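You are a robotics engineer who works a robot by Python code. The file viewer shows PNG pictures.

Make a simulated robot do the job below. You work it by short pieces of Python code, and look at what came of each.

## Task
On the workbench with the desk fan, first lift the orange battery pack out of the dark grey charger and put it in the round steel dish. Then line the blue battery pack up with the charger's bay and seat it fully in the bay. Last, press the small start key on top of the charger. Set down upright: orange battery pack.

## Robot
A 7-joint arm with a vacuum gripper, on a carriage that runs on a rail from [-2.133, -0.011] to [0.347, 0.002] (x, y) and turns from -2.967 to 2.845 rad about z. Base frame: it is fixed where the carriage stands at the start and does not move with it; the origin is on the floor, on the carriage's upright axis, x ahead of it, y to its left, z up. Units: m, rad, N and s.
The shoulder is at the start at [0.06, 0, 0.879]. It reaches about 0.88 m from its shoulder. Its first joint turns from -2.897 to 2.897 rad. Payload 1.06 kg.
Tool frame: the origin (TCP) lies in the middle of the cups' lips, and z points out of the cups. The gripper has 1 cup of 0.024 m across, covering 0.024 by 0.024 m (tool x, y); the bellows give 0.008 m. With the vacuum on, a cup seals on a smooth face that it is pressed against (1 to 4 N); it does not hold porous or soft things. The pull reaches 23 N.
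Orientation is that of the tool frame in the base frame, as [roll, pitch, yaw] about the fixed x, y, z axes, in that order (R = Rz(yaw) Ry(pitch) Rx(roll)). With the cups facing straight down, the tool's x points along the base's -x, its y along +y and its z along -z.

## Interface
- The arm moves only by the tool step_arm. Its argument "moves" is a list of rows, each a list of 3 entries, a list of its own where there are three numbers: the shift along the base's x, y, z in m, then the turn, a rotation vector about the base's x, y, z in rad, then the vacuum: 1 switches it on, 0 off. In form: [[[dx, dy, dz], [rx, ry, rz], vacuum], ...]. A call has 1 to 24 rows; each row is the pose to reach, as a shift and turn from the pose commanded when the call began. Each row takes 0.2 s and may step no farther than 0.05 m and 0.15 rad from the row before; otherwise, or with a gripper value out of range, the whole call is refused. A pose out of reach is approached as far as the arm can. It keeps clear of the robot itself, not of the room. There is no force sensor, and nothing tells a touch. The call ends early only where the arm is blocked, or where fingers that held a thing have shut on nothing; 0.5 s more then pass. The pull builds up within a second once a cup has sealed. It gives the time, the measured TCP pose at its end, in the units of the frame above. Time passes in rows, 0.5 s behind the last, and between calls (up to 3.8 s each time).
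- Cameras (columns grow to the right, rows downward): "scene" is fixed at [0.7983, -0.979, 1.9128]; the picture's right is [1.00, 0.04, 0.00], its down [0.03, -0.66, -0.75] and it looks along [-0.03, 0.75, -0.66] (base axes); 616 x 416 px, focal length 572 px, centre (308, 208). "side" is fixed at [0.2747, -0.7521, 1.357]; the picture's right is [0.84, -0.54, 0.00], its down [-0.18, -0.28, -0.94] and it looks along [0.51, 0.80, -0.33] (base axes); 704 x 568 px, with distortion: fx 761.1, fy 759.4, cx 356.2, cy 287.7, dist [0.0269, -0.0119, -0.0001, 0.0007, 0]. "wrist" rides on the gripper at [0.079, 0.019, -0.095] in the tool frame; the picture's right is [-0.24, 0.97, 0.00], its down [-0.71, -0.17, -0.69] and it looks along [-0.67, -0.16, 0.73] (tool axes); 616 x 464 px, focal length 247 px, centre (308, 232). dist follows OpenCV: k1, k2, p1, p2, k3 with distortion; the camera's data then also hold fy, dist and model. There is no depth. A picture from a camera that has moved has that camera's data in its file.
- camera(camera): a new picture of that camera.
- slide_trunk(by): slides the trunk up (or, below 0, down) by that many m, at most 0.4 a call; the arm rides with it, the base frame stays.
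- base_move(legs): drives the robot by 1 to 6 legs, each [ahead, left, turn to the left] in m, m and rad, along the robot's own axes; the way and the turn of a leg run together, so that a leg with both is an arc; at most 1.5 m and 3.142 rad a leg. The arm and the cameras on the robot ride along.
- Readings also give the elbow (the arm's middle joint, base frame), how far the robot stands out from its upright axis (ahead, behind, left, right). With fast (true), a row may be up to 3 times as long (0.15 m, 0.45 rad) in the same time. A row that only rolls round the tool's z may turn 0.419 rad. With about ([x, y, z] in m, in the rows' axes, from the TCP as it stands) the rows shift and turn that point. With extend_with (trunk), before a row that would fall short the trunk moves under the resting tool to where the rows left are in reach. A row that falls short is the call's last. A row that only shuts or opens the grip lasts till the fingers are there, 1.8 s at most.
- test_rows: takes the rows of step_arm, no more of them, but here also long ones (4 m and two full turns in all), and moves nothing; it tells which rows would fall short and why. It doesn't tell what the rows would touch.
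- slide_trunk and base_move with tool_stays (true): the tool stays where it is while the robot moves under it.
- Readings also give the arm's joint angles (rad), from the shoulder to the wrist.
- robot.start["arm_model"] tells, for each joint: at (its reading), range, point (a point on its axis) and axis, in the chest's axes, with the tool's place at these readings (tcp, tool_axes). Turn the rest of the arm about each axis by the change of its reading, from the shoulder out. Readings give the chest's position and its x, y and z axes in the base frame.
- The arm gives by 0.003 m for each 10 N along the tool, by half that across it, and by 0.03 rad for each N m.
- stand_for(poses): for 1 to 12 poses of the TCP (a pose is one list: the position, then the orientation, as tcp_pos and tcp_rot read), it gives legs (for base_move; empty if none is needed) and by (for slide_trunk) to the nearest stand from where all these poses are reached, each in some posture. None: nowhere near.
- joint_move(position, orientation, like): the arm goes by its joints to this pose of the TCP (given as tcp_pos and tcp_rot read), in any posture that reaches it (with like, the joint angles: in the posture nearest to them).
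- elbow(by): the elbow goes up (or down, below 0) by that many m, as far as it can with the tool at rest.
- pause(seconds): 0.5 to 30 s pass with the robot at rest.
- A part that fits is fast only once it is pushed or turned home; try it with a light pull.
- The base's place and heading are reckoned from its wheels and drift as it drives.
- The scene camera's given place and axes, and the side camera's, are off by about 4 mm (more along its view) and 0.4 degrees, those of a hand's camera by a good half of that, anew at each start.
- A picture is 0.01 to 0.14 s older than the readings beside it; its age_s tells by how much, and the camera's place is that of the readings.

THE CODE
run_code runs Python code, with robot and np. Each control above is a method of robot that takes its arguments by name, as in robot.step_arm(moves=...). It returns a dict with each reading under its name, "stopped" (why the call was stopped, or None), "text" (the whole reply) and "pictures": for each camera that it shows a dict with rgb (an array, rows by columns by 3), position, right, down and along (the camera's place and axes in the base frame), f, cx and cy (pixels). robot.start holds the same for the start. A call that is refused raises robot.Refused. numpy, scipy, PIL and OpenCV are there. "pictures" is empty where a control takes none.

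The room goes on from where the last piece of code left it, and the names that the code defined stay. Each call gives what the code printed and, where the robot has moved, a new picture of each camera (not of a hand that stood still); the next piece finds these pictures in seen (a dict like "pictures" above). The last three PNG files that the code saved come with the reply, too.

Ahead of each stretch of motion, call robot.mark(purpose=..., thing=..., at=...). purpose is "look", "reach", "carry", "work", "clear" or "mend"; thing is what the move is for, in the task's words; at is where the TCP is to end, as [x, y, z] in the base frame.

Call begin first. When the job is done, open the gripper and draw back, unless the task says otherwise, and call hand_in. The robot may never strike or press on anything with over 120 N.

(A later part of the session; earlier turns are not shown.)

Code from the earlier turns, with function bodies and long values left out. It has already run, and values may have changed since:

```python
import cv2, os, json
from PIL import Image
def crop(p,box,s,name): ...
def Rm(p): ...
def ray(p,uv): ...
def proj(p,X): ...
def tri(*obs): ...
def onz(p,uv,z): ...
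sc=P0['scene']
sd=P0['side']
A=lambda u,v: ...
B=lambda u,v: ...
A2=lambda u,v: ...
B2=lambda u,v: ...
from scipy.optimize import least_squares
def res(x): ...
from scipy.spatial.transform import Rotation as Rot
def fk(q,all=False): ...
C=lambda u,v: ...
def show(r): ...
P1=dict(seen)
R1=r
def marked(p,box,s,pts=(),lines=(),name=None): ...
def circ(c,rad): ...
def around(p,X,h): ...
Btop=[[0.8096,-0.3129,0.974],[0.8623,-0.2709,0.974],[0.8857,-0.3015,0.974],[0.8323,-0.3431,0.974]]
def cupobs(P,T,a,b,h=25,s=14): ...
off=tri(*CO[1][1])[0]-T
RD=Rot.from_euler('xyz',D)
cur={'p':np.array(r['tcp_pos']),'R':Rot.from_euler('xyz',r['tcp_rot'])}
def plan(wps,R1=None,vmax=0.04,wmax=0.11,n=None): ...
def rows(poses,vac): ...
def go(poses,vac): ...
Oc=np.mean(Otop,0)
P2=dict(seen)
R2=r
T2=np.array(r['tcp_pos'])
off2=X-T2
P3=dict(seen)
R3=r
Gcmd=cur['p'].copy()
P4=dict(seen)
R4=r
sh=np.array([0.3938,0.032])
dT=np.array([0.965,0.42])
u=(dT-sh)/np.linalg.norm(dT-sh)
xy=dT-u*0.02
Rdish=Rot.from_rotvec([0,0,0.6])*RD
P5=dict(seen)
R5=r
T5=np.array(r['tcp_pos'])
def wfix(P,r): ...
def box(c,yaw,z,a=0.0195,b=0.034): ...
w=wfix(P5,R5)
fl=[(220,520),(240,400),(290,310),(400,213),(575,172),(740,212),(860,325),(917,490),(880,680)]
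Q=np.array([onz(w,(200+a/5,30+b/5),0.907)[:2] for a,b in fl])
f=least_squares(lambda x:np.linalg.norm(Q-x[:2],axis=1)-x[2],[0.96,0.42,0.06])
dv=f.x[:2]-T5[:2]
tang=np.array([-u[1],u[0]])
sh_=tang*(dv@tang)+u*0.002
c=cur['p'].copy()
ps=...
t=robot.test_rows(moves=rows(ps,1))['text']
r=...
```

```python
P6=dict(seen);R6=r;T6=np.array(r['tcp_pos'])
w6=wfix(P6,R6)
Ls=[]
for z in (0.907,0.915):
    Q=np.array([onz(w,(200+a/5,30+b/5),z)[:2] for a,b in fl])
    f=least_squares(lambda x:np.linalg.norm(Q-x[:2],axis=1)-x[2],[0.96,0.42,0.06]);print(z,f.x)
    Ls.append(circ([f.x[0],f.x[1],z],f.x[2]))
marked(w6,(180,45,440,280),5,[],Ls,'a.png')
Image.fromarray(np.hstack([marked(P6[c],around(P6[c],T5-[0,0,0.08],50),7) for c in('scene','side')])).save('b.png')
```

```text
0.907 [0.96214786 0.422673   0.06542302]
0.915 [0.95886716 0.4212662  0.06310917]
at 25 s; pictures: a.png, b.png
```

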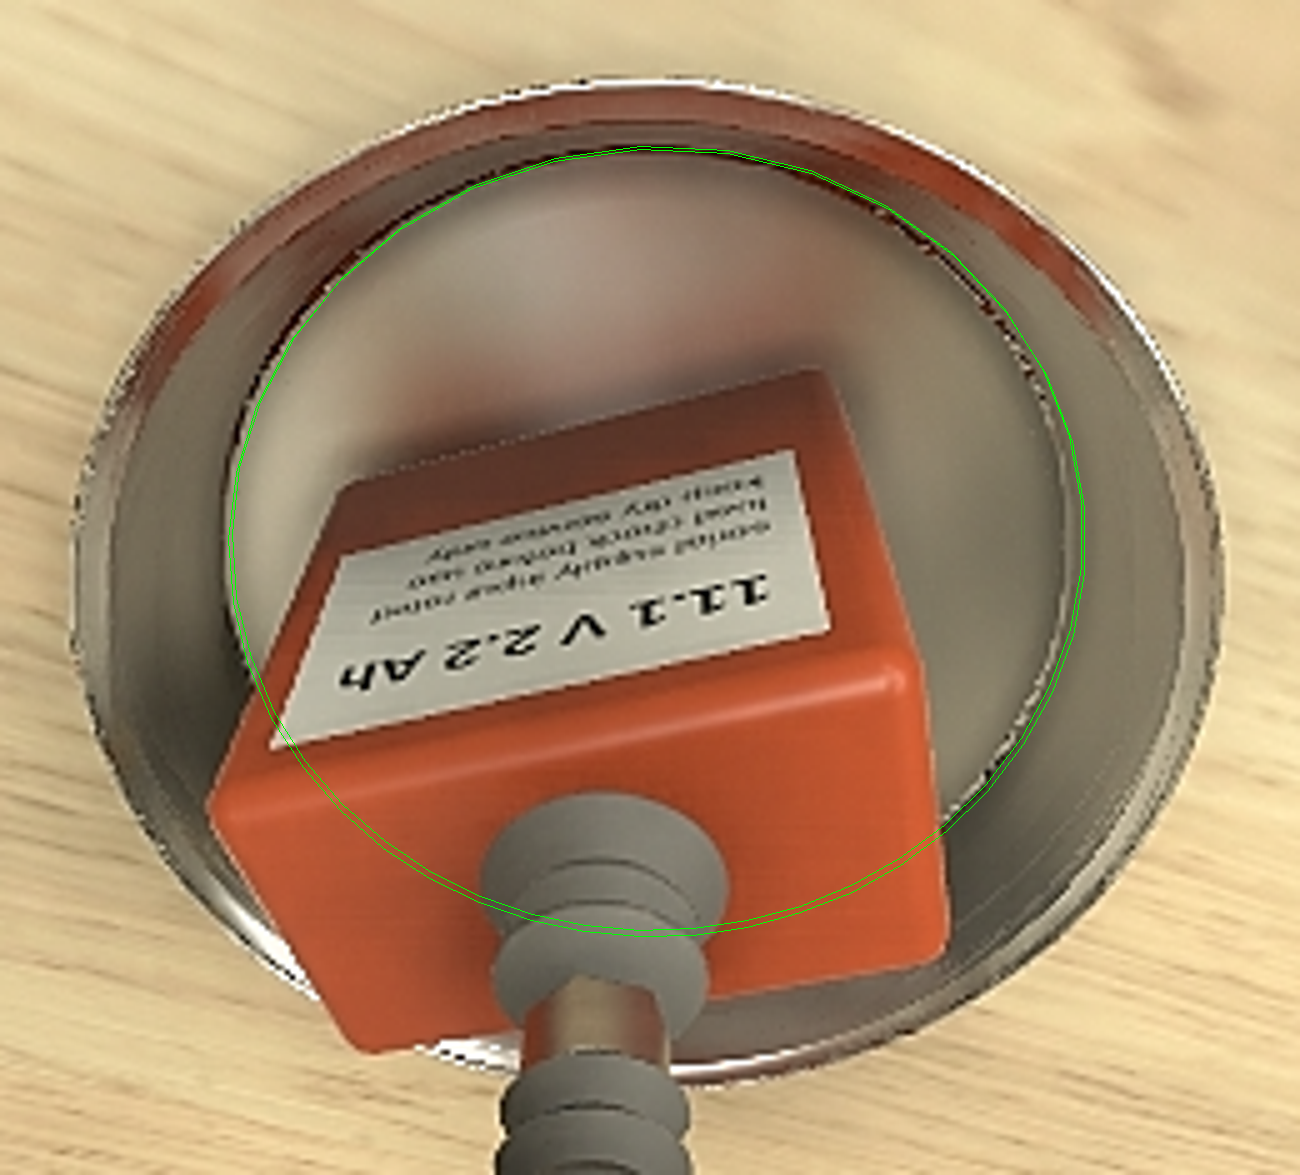

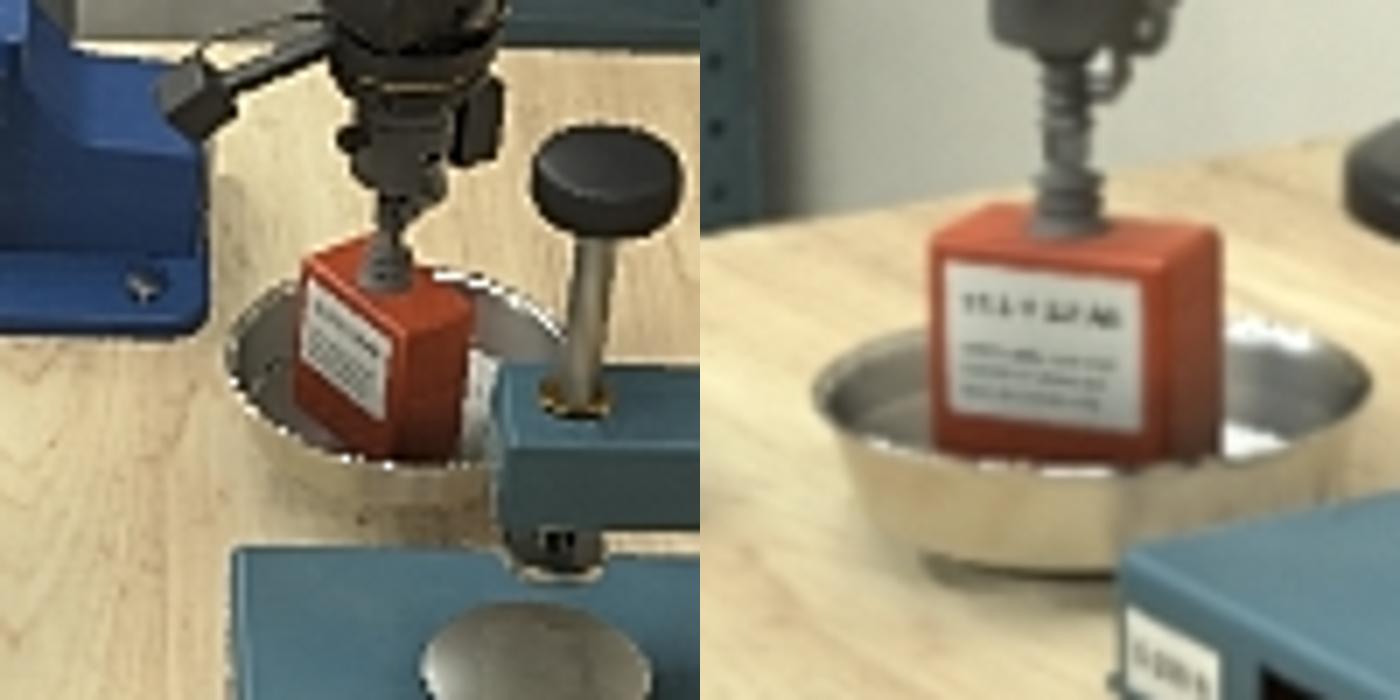

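```python
c=cur['p'].copy()
end=np.r_[c[:2]-u*0.02,1.03]
robot.mark(purpose="clear",thing="orange battery pack",at=[float(a) for a in end])
ps=[(np.r_[c[:2]-u*k,z],Rdish) for k,z in((0,0.98),(0,0.983),(0,0.984),(0,0.986),(0,0.994),(0.003,1.008),(0.011,1.021),(0.02,1.03))]
r=go(ps,0)
```

```text
cmd [0.9315 0.4017 1.03  ]
clock: 26.9
tcp_pos: [0.9313, 0.4012, 1.0313]
tcp_rot: [-3.14, 0.006, -2.539]
joint angles: [-0.129, 1.073, -0.096, 0.815, 0.087, 1.251, -0.031]
elbow: [0.6417, 0.216, 1.3015]
joints allow a turn about the tool's z of: [3.316, -3.142]
trunk travel left (down, up): [-0.584, 0.006]
robot x, y, heading: [0.343, 0.0018, 0.514]
stands out: [0.751, 2.405, 1.411, 0.219]
chest position: [0.3428, 0.0023, 1.1753]
chest axes: [[0.8714, 0.4906, 0.0002], [-0.4906, 0.8714, 0.0], [-0.0002, -0.0001, 1.0]] 
stopped: None
at 27 s; pictures: scene, wrist, side
```

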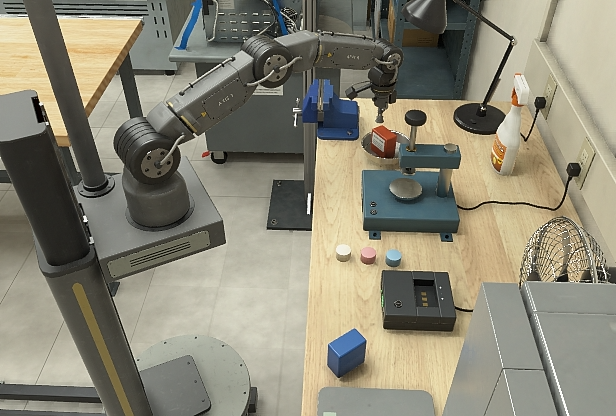

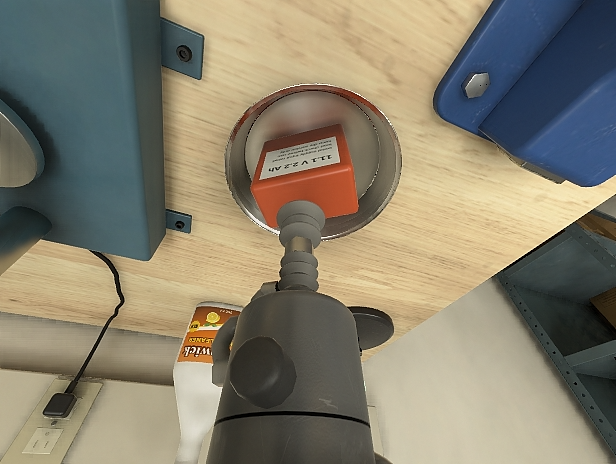

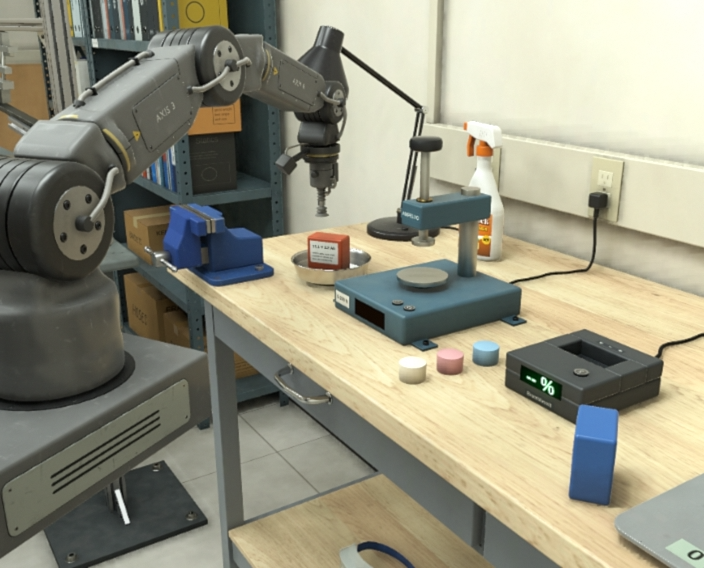

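```python
P7=dict(seen);R7=r
Bc=np.mean(Btop,0);Bt=Bc-np.array([0.0075,0.0,-0.002])
yb=-0.902;Rb=Rot.from_rotvec([0,0,yb])*RD
ps=plan([[0.875,0.33,1.048],[0.845,0.19,1.052],[0.84,-0.18,1.035],Bt+[0,0,0.024]],Rb,vmax=0.045)
t=robot.test_rows(moves=rows(ps,0))['text'];print(len(ps),t)
if t.startswith('every') and len(ps)<=24:
    robot.mark(purpose="reach",thing="blue battery pack",at=[float(a) for a in Bt])
    r=go(ps,0)
```

```text
23 every row is in reach
cmd [ 0.84   -0.3071  1.    ]
clock: 31.9
tcp_pos: [0.8389, -0.3072, 1.0007]
tcp_rot: [3.141, 0.0, 2.239]
joint angles: [0.833, 0.859, -0.506, 1.435, 0.461, 0.969, -0.038]
elbow: [0.6465, -0.0726, 1.3702]
joints allow a turn about the tool's z of: [3.316, -3.84]
trunk travel left (down, up): [-0.584, 0.006]
robot x, y, heading: [0.343, 0.0018, 0.514]
stands out: [0.324, 2.406, 1.411, 0.561]
chest position: [0.3421, 0.002, 1.1779]
chest axes: [[0.8714, 0.4906, 0.0], [-0.4906, 0.8714, 0.0], [0.0, 0.0, 1.0]] 
stopped: None
at 32 s; pictures: scene, wrist, side
```

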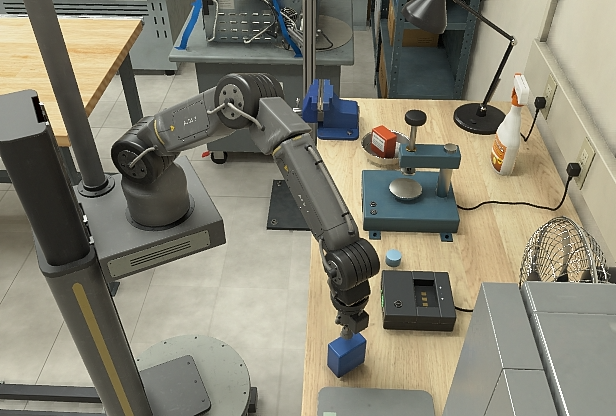

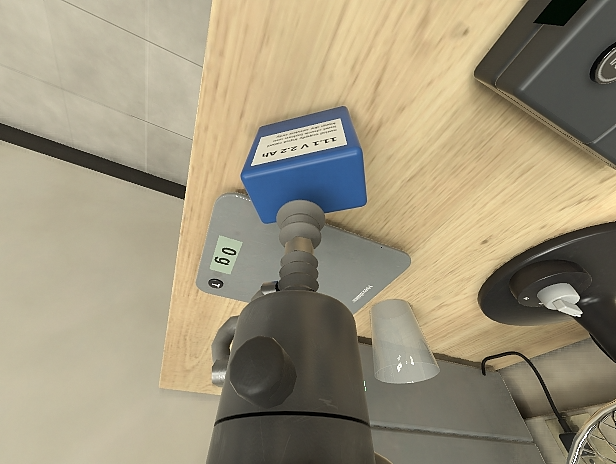

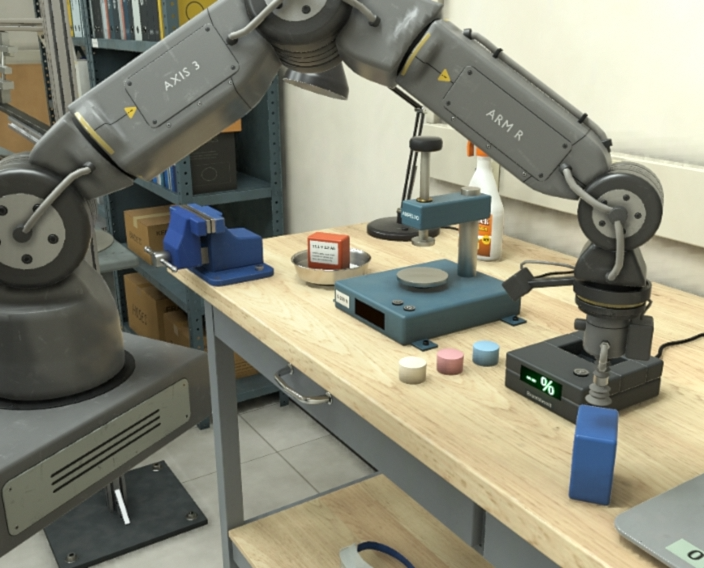

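```python
P8=dict(seen);R8=r;T8=np.array(r['tcp_pos'])
bx=(230,95,380,245)
Image.fromarray(np.hstack([marked(P2['wrist'],bx,5),marked(P8['wrist'],bx,5)])).save('a.png')
Image.fromarray(np.hstack([marked(P8[c],around(P8[c],T8,25),14,[T8+off2],[circ(T8+off2,0.012)]) for c in('scene','side')])).save('b.png')
from scipy.ndimage import map_coordinates
def label(p,init):
    g=p['rgb'].astype(float).min(2);init=np.array(init,float);cen=init.mean(0);Ls=[]
    for i in range(4):
        a,b=init[i],init[(i+1)%4];d=(b-a)/np.linalg.norm(b-a);n=np.array([d[1],-d[0]])
        if n@(a-cen)<0:n=-n
        E=[]
        for t in np.linspace(0.12,0.88,25):
            q=a+(b-a)*t;s=np.arange(4,-3.01,-0.1);X=q+np.outer(s,n)
            v=map_coordinates(g,[X[:,1]-.5,X[:,0]-.5],order=1);th=(v[:8].mean()+np.percentile(v,90))/2
            k=np.argmax(v>th);E.append(X[k])
        E=np.array(E);m=E.mean(0);nn=np.linalg.svd(E-m)[2][1];Ls.append(np.r_[nn,-nn@m])
    out=[]
    for i in range(4):
        x=np.cross(Ls[i-1],Ls[i]);out.append(x[:2]/x[2])
    return np.array(out)
L2=label(P2['wrist'],[(262,137.5),(342,118),(349,144),(253,166)])
L8=label(P8['wrist'],[(261,138),(340,119),(347,144),(252,165)])
L3=label(P3['wrist'],[(250,154),(338,133),(345,167),(236,191)])
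L4=label(P4['wrist'],[(250,154),(338,133),(345,167),(236,191)])
print(L2.round(2),L8.round(2),L3.round(2),L4.round(2),sep='\n')
```

```text
[[262.04 137.88]
 [341.91 117.85]
 [349.21 144.17]
 [252.24 166.53]]
[[260.93 137.52]
 [340.43 118.28]
 [347.26 144.57]
 [250.85 166.25]]
[[249.39 154.57]
 [338.19 133.27]
 [345.57 168.12]
 [235.09 191.77]]
[[249.37 154.81]
 [338.19 133.63]
 [345.61 168.21]
 [234.96 192.2 ]]
at 32 s; pictures: a.png, b.png
```

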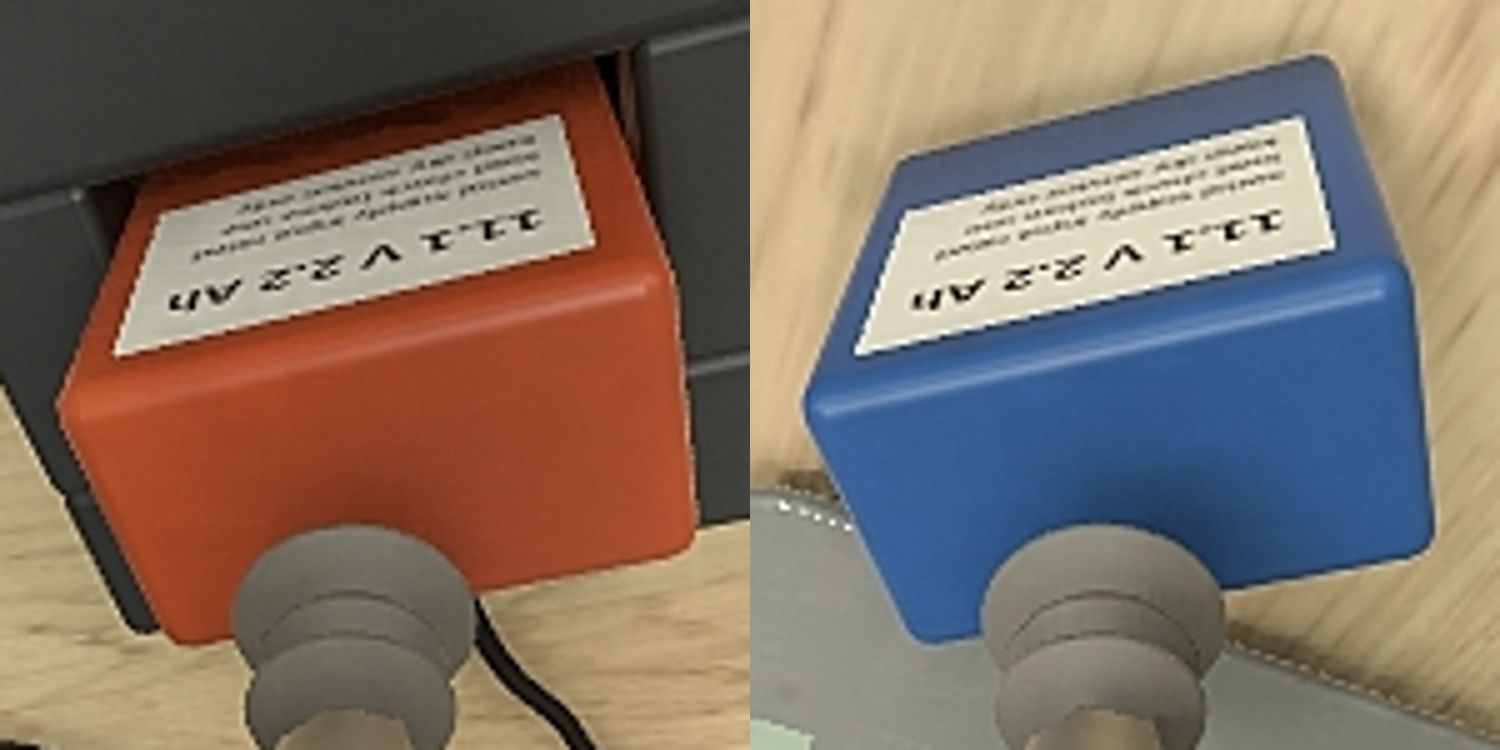

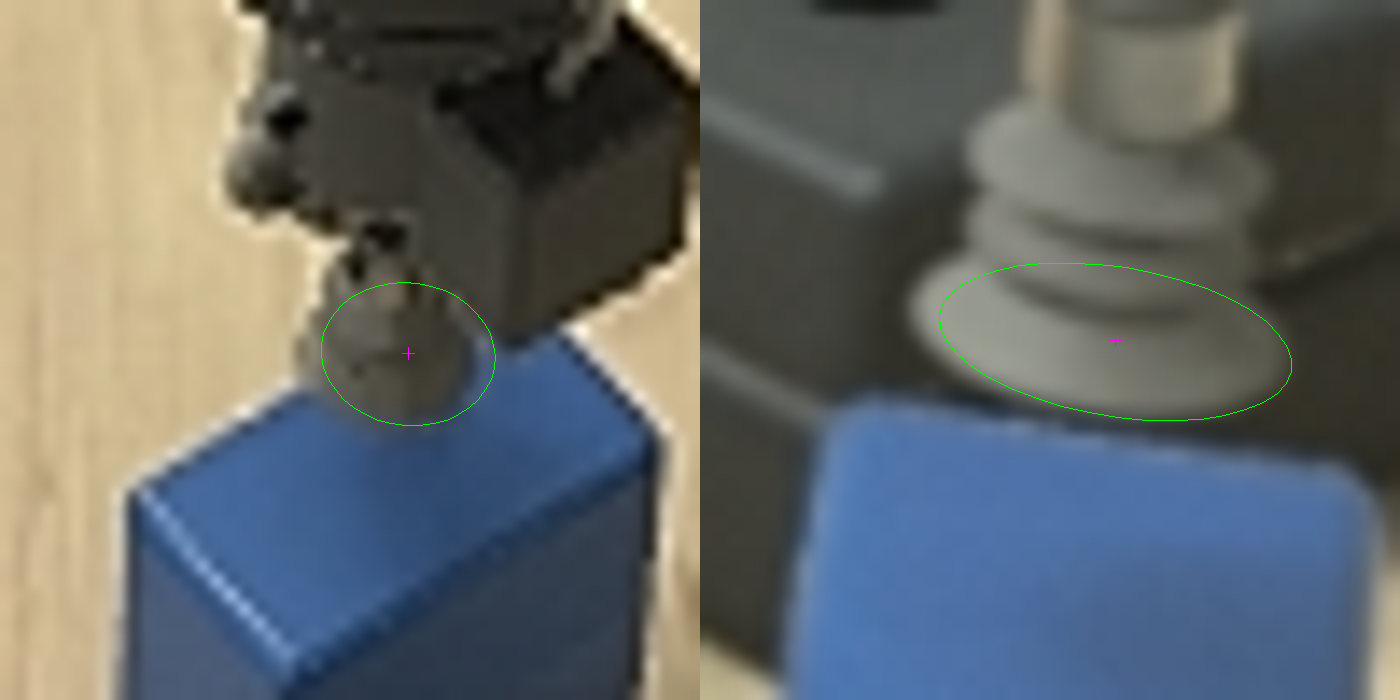

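```python
Rr=(Rot.from_euler('xyz',R2['tcp_rot'])*RD.inv()).inv()
w2=wfix(P2,R2)
WC={'position':Rr.apply(w2['position']-T2),'right':Rr.apply(w2['right']),'down':Rr.apply(w2['down']),'along':Rr.apply(w2['along']),'f':w2['f'],'cx':308.,'cy':232.}
def onx(p,uv,x):
    o,d=ray(p,uv);return o+d*(x-o[0])/d[0]
LM=np.array([onx(WC,uv,-0.0182) for uv in L3]);print(LM.round(4))
def fitL(L):
    f=least_squares(lambda x:(proj(WC,Rot.from_rotvec([0,0,x[3]]).apply(LM)+x[:3])-L).ravel(),[0,0,0,0]);return f.x,np.abs(f.fun).max()
for L in (L2,L4,L8): print(fitL(L))
x8=fitL(L8)[0];x2=fitL(L2)[0]
d=Rot.from_rotvec([0,0,yb]).apply([x8[0],x8[1],0]);dyaw=x8[3]
print(d,dyaw)
if np.linalg.norm(d)<0.005 and abs(dyaw)<0.04 and abs(x8[2]-x2[2])<0.002:
    yb2=yb+dyaw
    G=cur['p']+d+[0,0,-0.0252+(x8[2]-x2[2])-0.003]
    r=go(plan([G+[0,0,0.012],G],Rot.from_rotvec([0,0,yb2])*RD,n=5),[0,0,1,1,1])
```

```text
[[-0.0182 -0.0294 -0.0494]
 [-0.0182  0.0263 -0.0496]
 [-0.0182  0.0261 -0.0085]
 [-0.0182 -0.0295 -0.0085]]
(array([ 0.00058298,  0.00460508, -0.02477512,  0.00133239]), np.float64(0.18981204958197395))
(array([3.36327154e-05, 8.05932176e-07, 2.07954548e-04, 1.16346463e-03]), np.float64(0.18398488709959793))
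(array([ 0.0007337 ,  0.00351055, -0.02556482, -0.00561613]), np.float64(0.1470803508694445))
[0.00320919 0.00160105 0.        ] -0.0056161273098143645
cmd [ 0.8432 -0.3055  0.971 ]
clock: 33.4
tcp_pos: [0.8423, -0.3065, 0.9746]
tcp_rot: [-3.141, -0.003, 2.231]
joint angles: [0.841, 0.908, -0.487, 1.428, 0.48, 0.929, -0.037]
elbow: [0.6566, -0.0762, 1.3537]
joints allow a turn about the tool's z of: [3.316, -3.84]
trunk travel left (down, up): [-0.584, 0.006]
robot x, y, heading: [0.343, 0.0018, 0.514]
stands out: [0.327, 2.405, 1.412, 0.562]
chest position: [0.3417, 0.0025, 1.178]
chest axes: [[0.8713, 0.4907, 0.0002], [-0.4907, 0.8713, -0.0005], [-0.0004, 0.0004, 1.0]] 
stopped: None
at 33 s; pictures: scene, wrist, side
```

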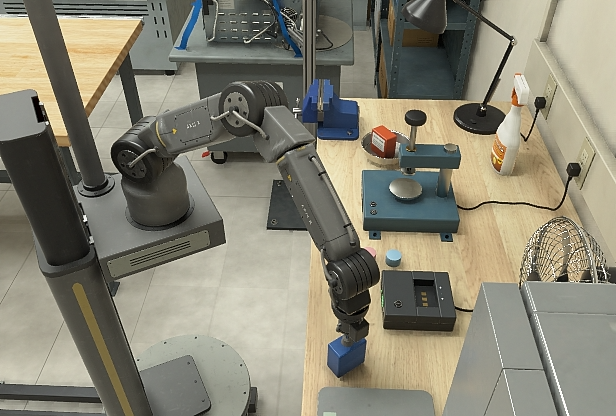

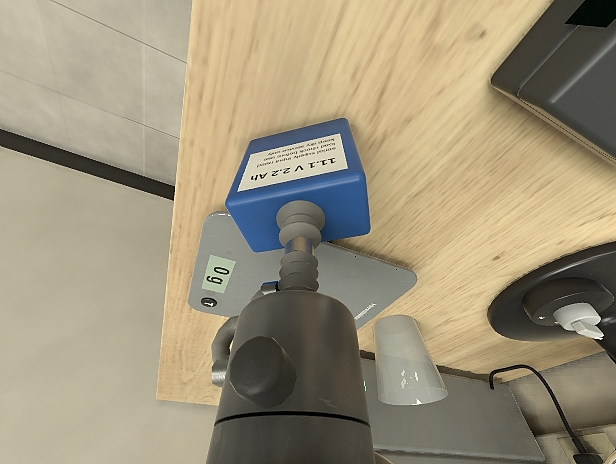

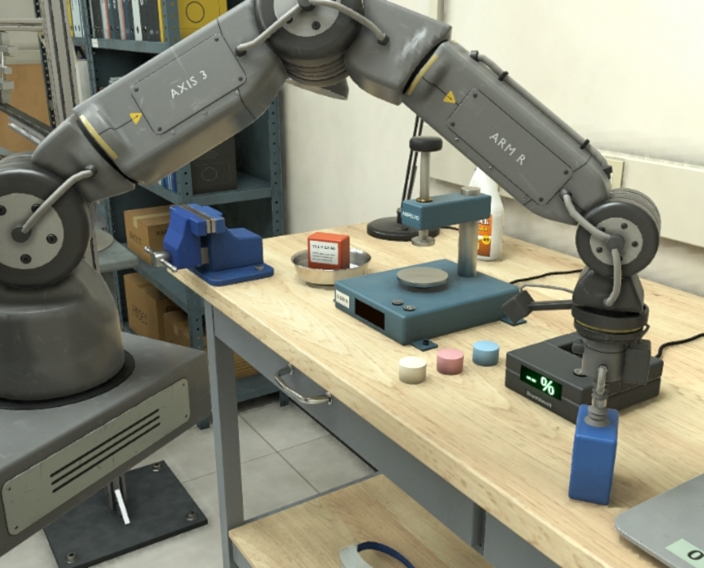

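```python
P9=dict(seen);R9=r
L9=label(P9['wrist'],L3+[1.5,0]);x9=fitL(L9);print(x9)
bay=np.array([tri((sc,(375+a[0]/8,255+a[1]/8)),(sd,(530+(b[0]-720)/6,305+b[1]/6)))[0] for a,b in [((306,190),(885,250)),((479,197),(1030,205)),((514,420),(1310,330)),((335,417),(1170,382))]])
print(bay,bay.mean(0),Oc)
c=cur['p'].copy()
H=np.r_[Gcmd[:2]-x9[0][:2],1.038]
robot.mark(purpose="carry",thing="blue battery pack",at=[float(H[0]),float(H[1]),1.005])
Rc=cur['R']
pl=plan([c+[0,0,0.03],c+[0.012,0.01,0.07],[0.92,-0.235,1.06],np.r_[H[:2]-[0.012,0.01],1.052],H],None,n=14)
fr=np.clip((np.arange(14)-2)/9,0,1);fr=fr*0.6+0.4*(3*fr**2-2*fr**3)
ps=[(c,Rc),(c+[0,0,0.001],Rc)]+[(p,Rot.from_rotvec([0,0,yb2*(1-k)])*RD) for (p,_),k in zip(pl,fr)]
for p,_ in ps: print(p.round(3))
t=robot.test_rows(moves=rows(ps,1))['text'];print(len(ps),t)
if t.startswith('every'): r=go(ps,1)
```

```text
(array([ 5.83127782e-05,  1.03264559e-03,  4.42724118e-04, -1.61979223e-03]), np.float64(0.1330244210675744))
[[ 0.9976 -0.1139  0.9504]
 [ 1.0458 -0.1126  0.9492]
 [ 1.0456 -0.1899  0.9479]
 [ 0.9977 -0.1928  0.9494]] [ 1.021675 -0.1523    0.949225] [ 1.02015  -0.153475  1.0035  ]
[ 0.843 -0.305  0.971]
[ 0.843 -0.305  0.972]
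[ 0.843 -0.305  0.975]
[ 0.843 -0.305  0.987]
[ 0.844 -0.305  1.007]
[ 0.85  -0.3    1.033]
[ 0.867 -0.285  1.049]
[ 0.886 -0.266  1.055]
[ 0.907 -0.247  1.059]
[ 0.927 -0.229  1.06 ]
[ 0.948 -0.21   1.059]
[ 0.969 -0.192  1.057]
[ 0.99  -0.174  1.054]
[ 1.004 -0.162  1.05 ]
[ 1.011 -0.157  1.041]
[ 1.013 -0.155  1.038]
16 every row is in reach
cmd [ 1.0127 -0.1551  1.038 ]
clock: 36.9
tcp_pos: [1.0134, -0.1545, 1.0393]
tcp_rot: [-3.139, -0.003, 3.136]
joint angles: [0.679, 1.058, -0.298, 0.853, 0.269, 1.264, -0.394]
elbow: [0.6951, -0.0281, 1.3085]
joints allow a turn about the tool's z of: [3.665, -2.793]
trunk travel left (down, up): [-0.584, 0.006]
robot x, y, heading: [0.343, 0.0018, 0.514]
stands out: [0.562, 2.406, 1.411, 0.519]
chest position: [0.3423, 0.0021, 1.1779]
chest axes: [[0.8714, 0.4906, -0.0002], [-0.4906, 0.8714, 0.0001], [0.0002, 0.0, 1.0]] 
stopped: None
at 37 s; pictures: scene, wrist, side
```

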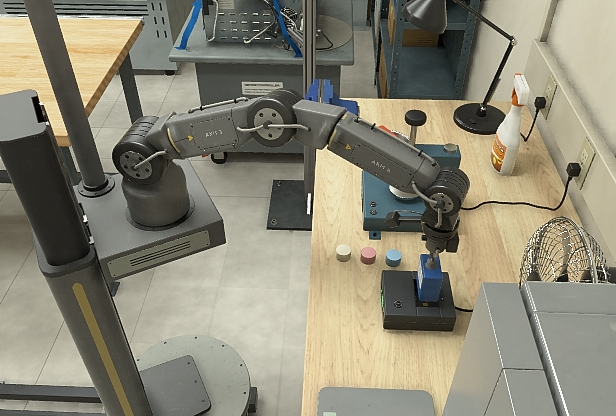

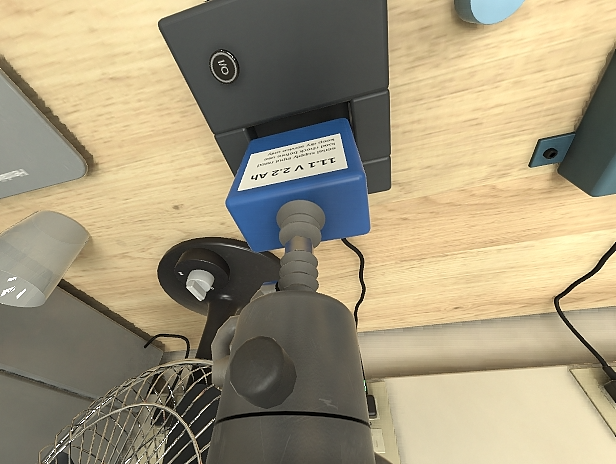

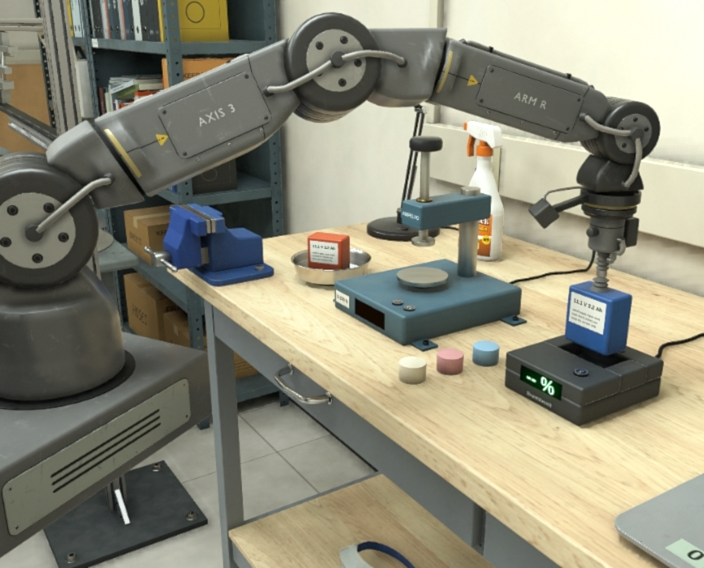

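```python
P10=dict(seen);R10=r;T10=np.array(r['tcp_pos'])
print(fitL(label(P10['wrist'],L9)))
zt=T10[2]+off2[2]
bc=bay.mean(0)
Image.fromarray(np.hstack([marked(P10[c],around(P10[c],T10-[0,0,0.05],50),7,[],[box(Oc,0,zt,0.0185,0.0335),box(Oc,0,zt-0.073,0.0185,0.0335),bay]) for c in('scene','side')])).save('a.png')
w=wfix(P10,R10)
marked(w,(200,60,410,270),5,[],[box(T10+[0,0.0,0],0,T10[2]-0.073,0.0182,0.033),box(T10,0,0.951,0.0182,0.033)],'b.png')
```

```text
(array([ 0.00024462,  0.00100467, -0.00019635, -0.00286442]), np.float64(0.05875866577542865))
at 37 s; pictures: a.png, b.png
```

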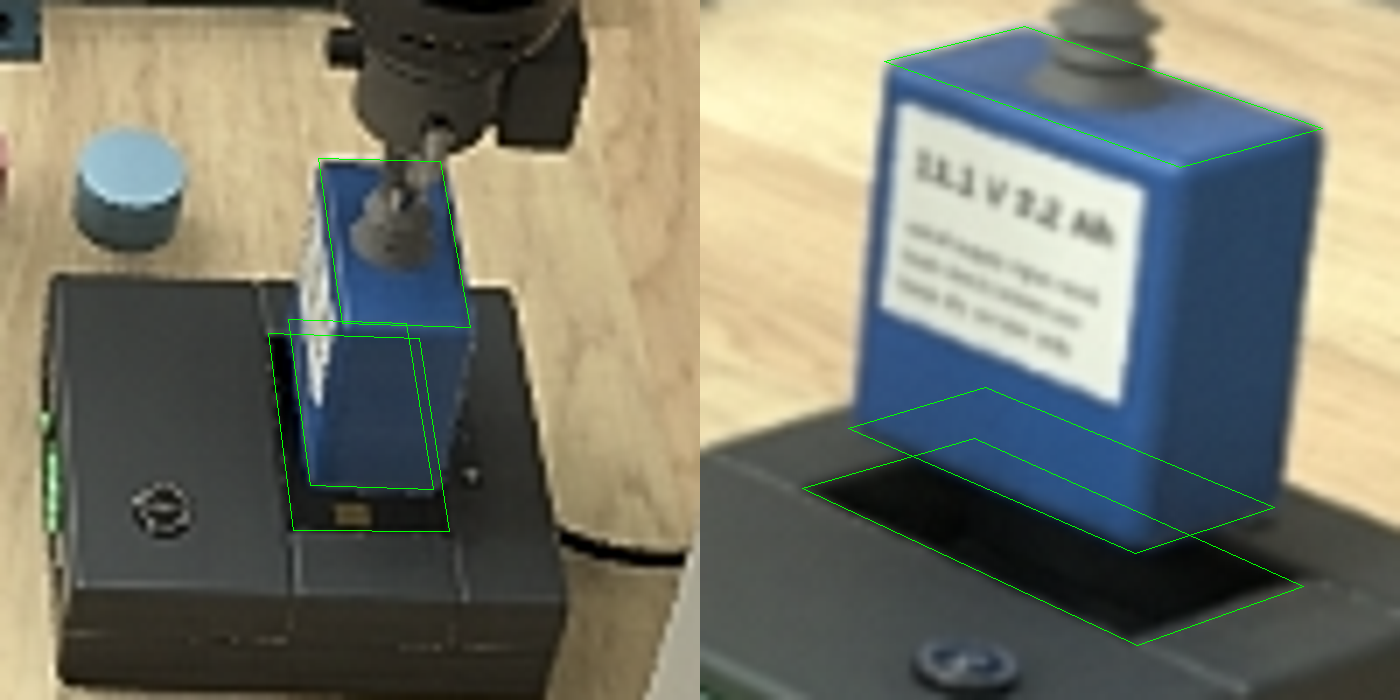

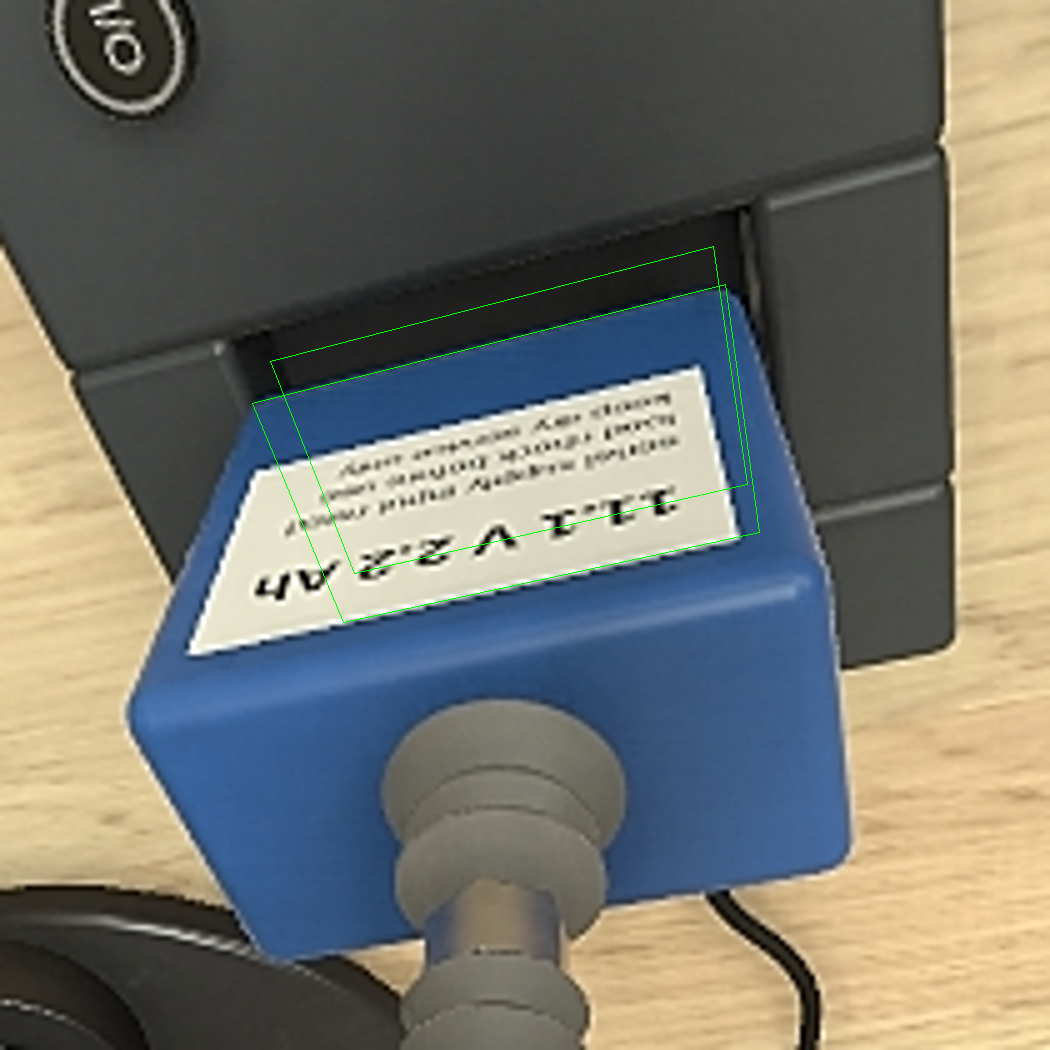

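```python
c=cur['p'].copy();Ri=Rot.from_rotvec([0,0,0.005])*RD
robot.mark(purpose="carry",thing="blue battery pack",at=[float(c[0]-0.0007),float(c[1]),1.005])
ps=[(np.array([c[0]-0.0007,c[1],z]),Ri) for z in (1.034,1.027,1.020,1.013,1.008,1.005,1.002,0.9995,0.998)]
r=go(ps,1)
```

```text
cmd [ 1.012  -0.1551  0.998 ]
clock: 39.0
tcp_pos: [1.0119, -0.155, 1.0056]
tcp_rot: [-3.139, 0.0, -3.138]
joint angles: [0.681, 1.1, -0.288, 0.873, 0.272, 1.199, -0.407]
elbow: [0.6989, -0.0307, 1.2986]
joints allow a turn about the tool's z of: [3.665, -2.793]
trunk travel left (down, up): [-0.584, 0.006]
robot x, y, heading: [0.343, 0.0018, 0.514]
stands out: [0.561, 2.406, 1.411, 0.518]
chest position: [0.341, 0.0019, 1.1774]
chest axes: [[0.8714, 0.4906, 0.0009], [-0.4906, 0.8714, -0.0008], [-0.0011, 0.0002, 1.0]] 
stopped: None
at 39 s; pictures: scene, wrist, side
```

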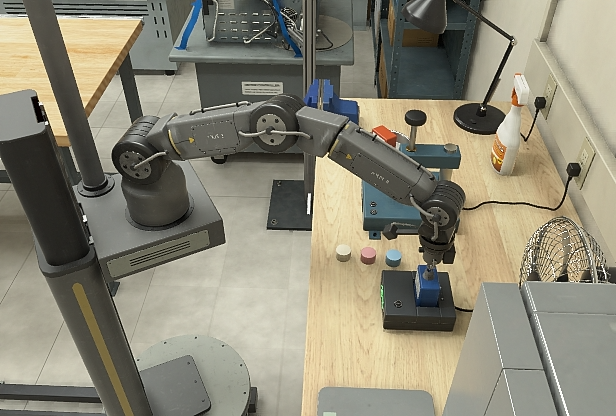

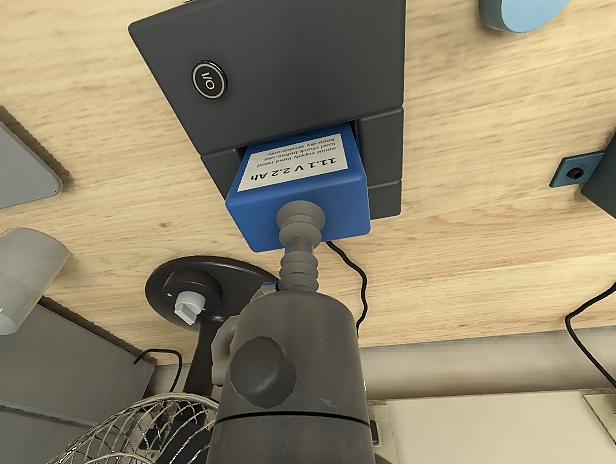

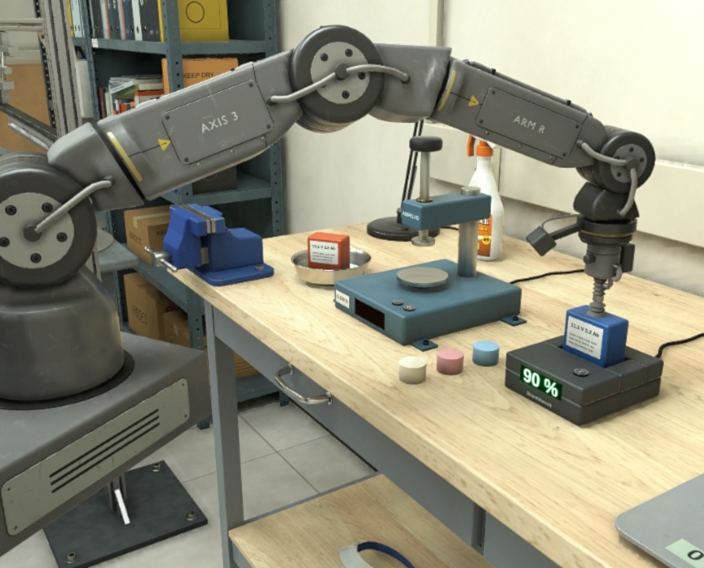

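```python
P11=dict(seen);R11=r
def keyc(p,uv,h=28):
    x0,y0=int(uv[0]-h),int(uv[1]-h);g=p['rgb'][y0:y0+2*h,x0:x0+2*h].astype(float).mean(2)
    m=(g>115).astype(np.uint8);n,l,st,_=cv2.connectedComponentsWithStats(m)
    k=1+np.argmax(st[1:,2]*st[1:,3]);ys,xs=np.nonzero(l==k);e=cv2.fitEllipse(np.c_[xs,ys].astype(np.float32));return (e[0][0]+x0+.5,e[0][1]+y0+.5),e[1]
for P,R_,uv in ((P2,R2,(226,69)),(P3,R3,(205,80)),(P4,R4,(230,62)),(P10,R10,(224,67)),(P11,R11,(209,80))):
    k,sz=keyc(P['wrist'],uv);print(np.round(k,1),np.round(sz,1),onz(wfix(P,R_),k,0.9565).round(4))
print(np.array([0.9577,-0.1897,0.9546])-off2)
T1=np.array(R1['tcp_pos'])+off
pts=[T1+[x,0,z] for x in(-0.1,-0.08,-0.06,-0.04,-0.02,0,0.02,0.03,0.04,0.05,0.06) for z in (0,0.04,0.05,0.06,0.08,0.1)]
Image.fromarray(np.hstack([marked(P1['side'],(270,60,420,200),6,pts),marked(P1['scene'],(275,80,359,164),10,pts)])).save('a.png')
Image.fromarray(np.hstack([marked(P3['side'],(500,280,670,430),4),marked(P11['side'],(500,280,670,430),4)])).save('b.png')
```

```text
[225.3  69.6] [24.1 30.9] [ 0.9509 -0.1888  0.9565]
[204.8  80.8] [26.1 35.2] [ 0.9509 -0.1905  0.9565]
[230.5  62.4] [20.7 26.7] [ 0.9516 -0.1892  0.9565]
[223.9  67.2] [23.2 29.8] [ 0.9523 -0.1885  0.9565]
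[208.6  81.1] [26.1 35. ] [ 0.9515 -0.189   0.9565]
[ 0.9488 -0.1907  0.9568]
at 39 s; pictures: a.png, b.png
```

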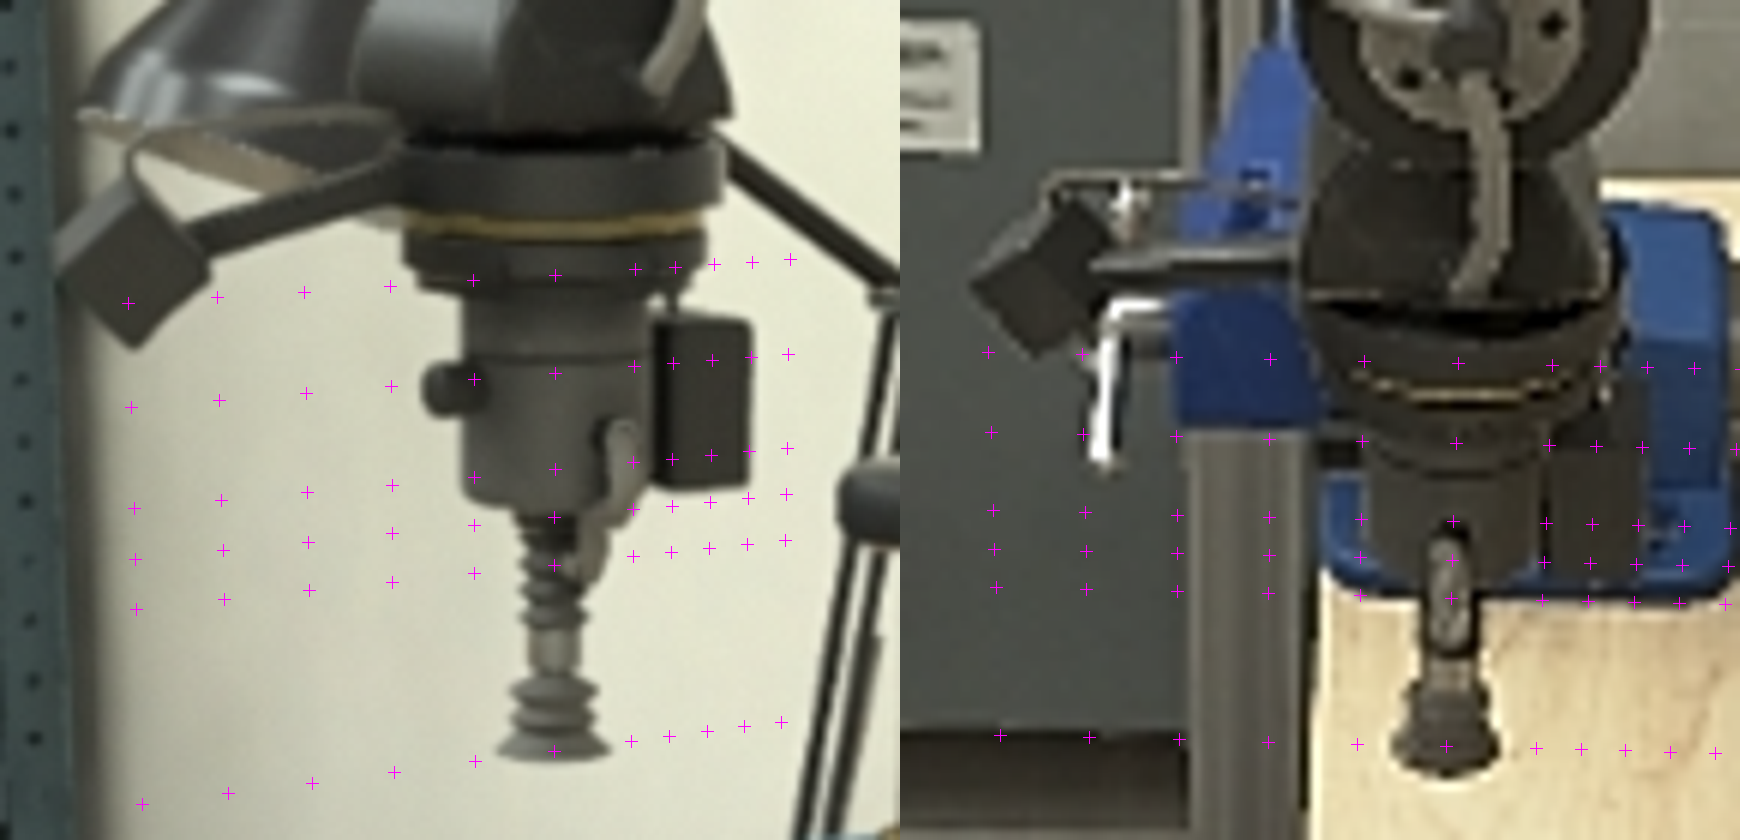

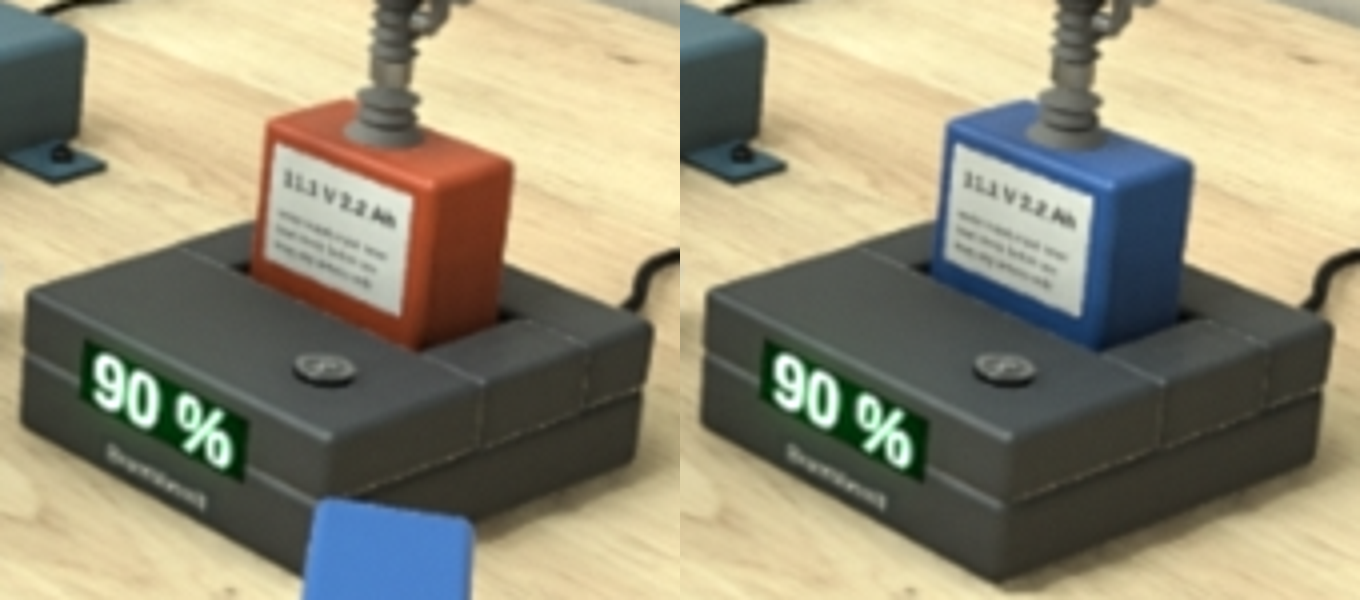

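```python
c=cur['p'].copy()
robot.mark(purpose="clear",thing="blue battery pack",at=[float(c[0]),float(c[1]),1.024])
r=go([(np.array([c[0],c[1],z]),Ri) for z in (1.001,1.003,1.003,1.005,1.013,1.024)],0)
w=r['pictures'].get('wrist') or robot.camera(camera='wrist')['pictures']['wrist']
ex=proj(WC,LM+[0.0005,0.001,1.0057-r['tcp_pos'][2]])
xf=fitL(label(w,ex));print(xf)
K=np.array([0.9495,-0.1897,0.9565])
if xf[1]<0.6 and xf[0][2]<-0.015:
    Rk=Rot.from_rotvec([0,0,-0.8])*RD
    ps=plan([[0.985,-0.17,1.028],[0.957,-0.186,1.012],K+[0,0,0.016]],Rk,n=9)
    t=robot.test_rows(moves=rows(ps,0))['text'];print(t)
    if t.startswith('every'):
        robot.mark(purpose="reach",thing="start key",at=[float(a) for a in K])
        r=go(ps,0)
```

```text
cmd [ 1.012  -0.1551  1.024 ]
clock: 40.4
tcp_pos: [1.012, -0.1548, 1.0237]
tcp_rot: [-3.139, 0.0, -3.138]
joint angles: [0.681, 1.07, -0.29, 0.873, 0.267, 1.229, -0.403]
elbow: [0.6962, -0.0288, 1.3037]
joints allow a turn about the tool's z of: [3.665, -2.793]
trunk travel left (down, up): [-0.584, 0.006]
robot x, y, heading: [0.343, 0.0018, 0.514]
stands out: [0.561, 2.405, 1.411, 0.518]
chest position: [0.3414, 0.0017, 1.1771]
chest axes: [[0.8714, 0.4906, 0.0], [-0.4906, 0.8714, -0.0001], [-0.0001, 0.0, 1.0]] 
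stopped: None
(array([-0.00044168,  0.00073608, -0.01666406, -0.00243375]), np.float64(0.05924268082731032))
every row is in reach
cmd [ 0.9495 -0.1897  0.9725]
clock: 42.5
tcp_pos: [0.9489, -0.1884, 0.973]
tcp_rot: [-3.14, 0.002, 2.342]
joint angles: [0.627, 1.0, -0.456, 1.232, 0.452, 1.007, 0.173]
elbow: [0.686, -0.0182, 1.3276]
joints allow a turn about the tool's z of: [3.142, -3.84]
trunk travel left (down, up): [-0.584, 0.006]
robot x, y, heading: [0.343, 0.0018, 0.514]
stands out: [0.487, 2.406, 1.411, 0.518]
chest position: [0.3416, 0.0017, 1.1768]
chest axes: [[0.8714, 0.4906, -0.0001], [-0.4906, 0.8714, 0.0], [0.0001, 0.0, 1.0]] 
stopped: None
at 43 s; pictures: scene, wrist, side
```

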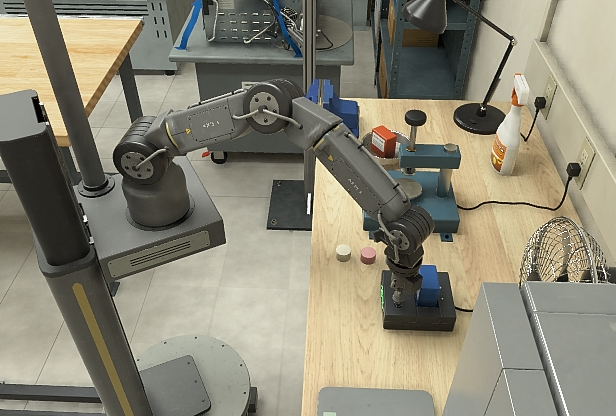

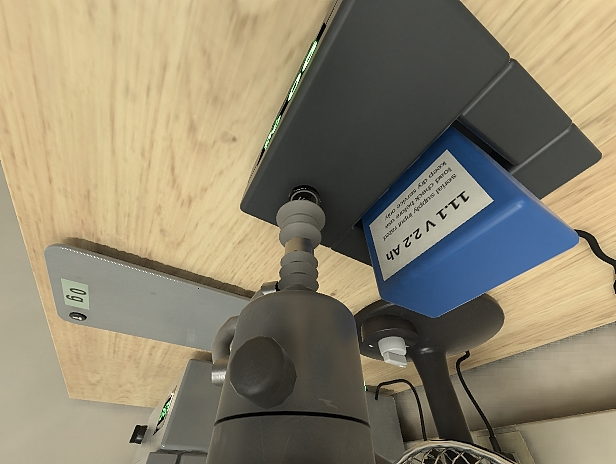

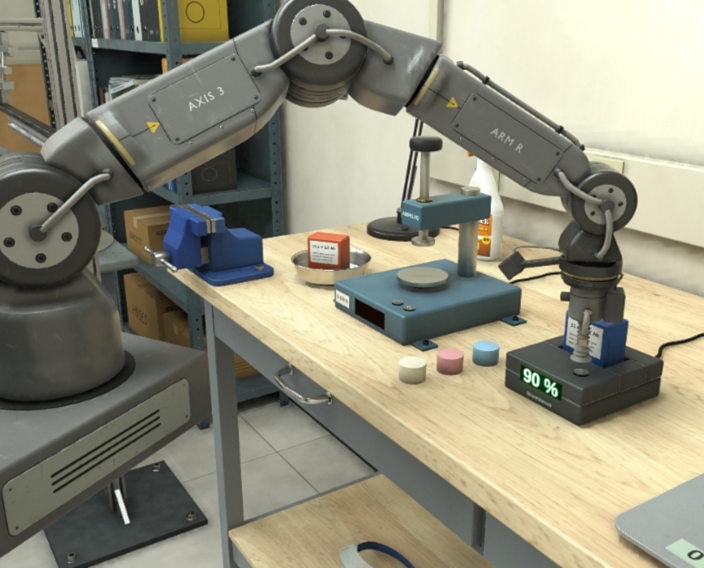

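```python
P12=dict(seen);R12=r;T12=np.array(r['tcp_pos'])
w=wfix(P12,R12);below=np.r_[T12[:2],0.9565]
Image.fromarray(np.hstack([marked(w,(265,165,345,245),8,[below],[circ(below,0.009)]),marked(P12['side'],(545,325,625,405),8,[below+off2],[circ(T12+off2,0.012)])])).save('a.png')
```

```text
at 43 s; pictures: a.png
```

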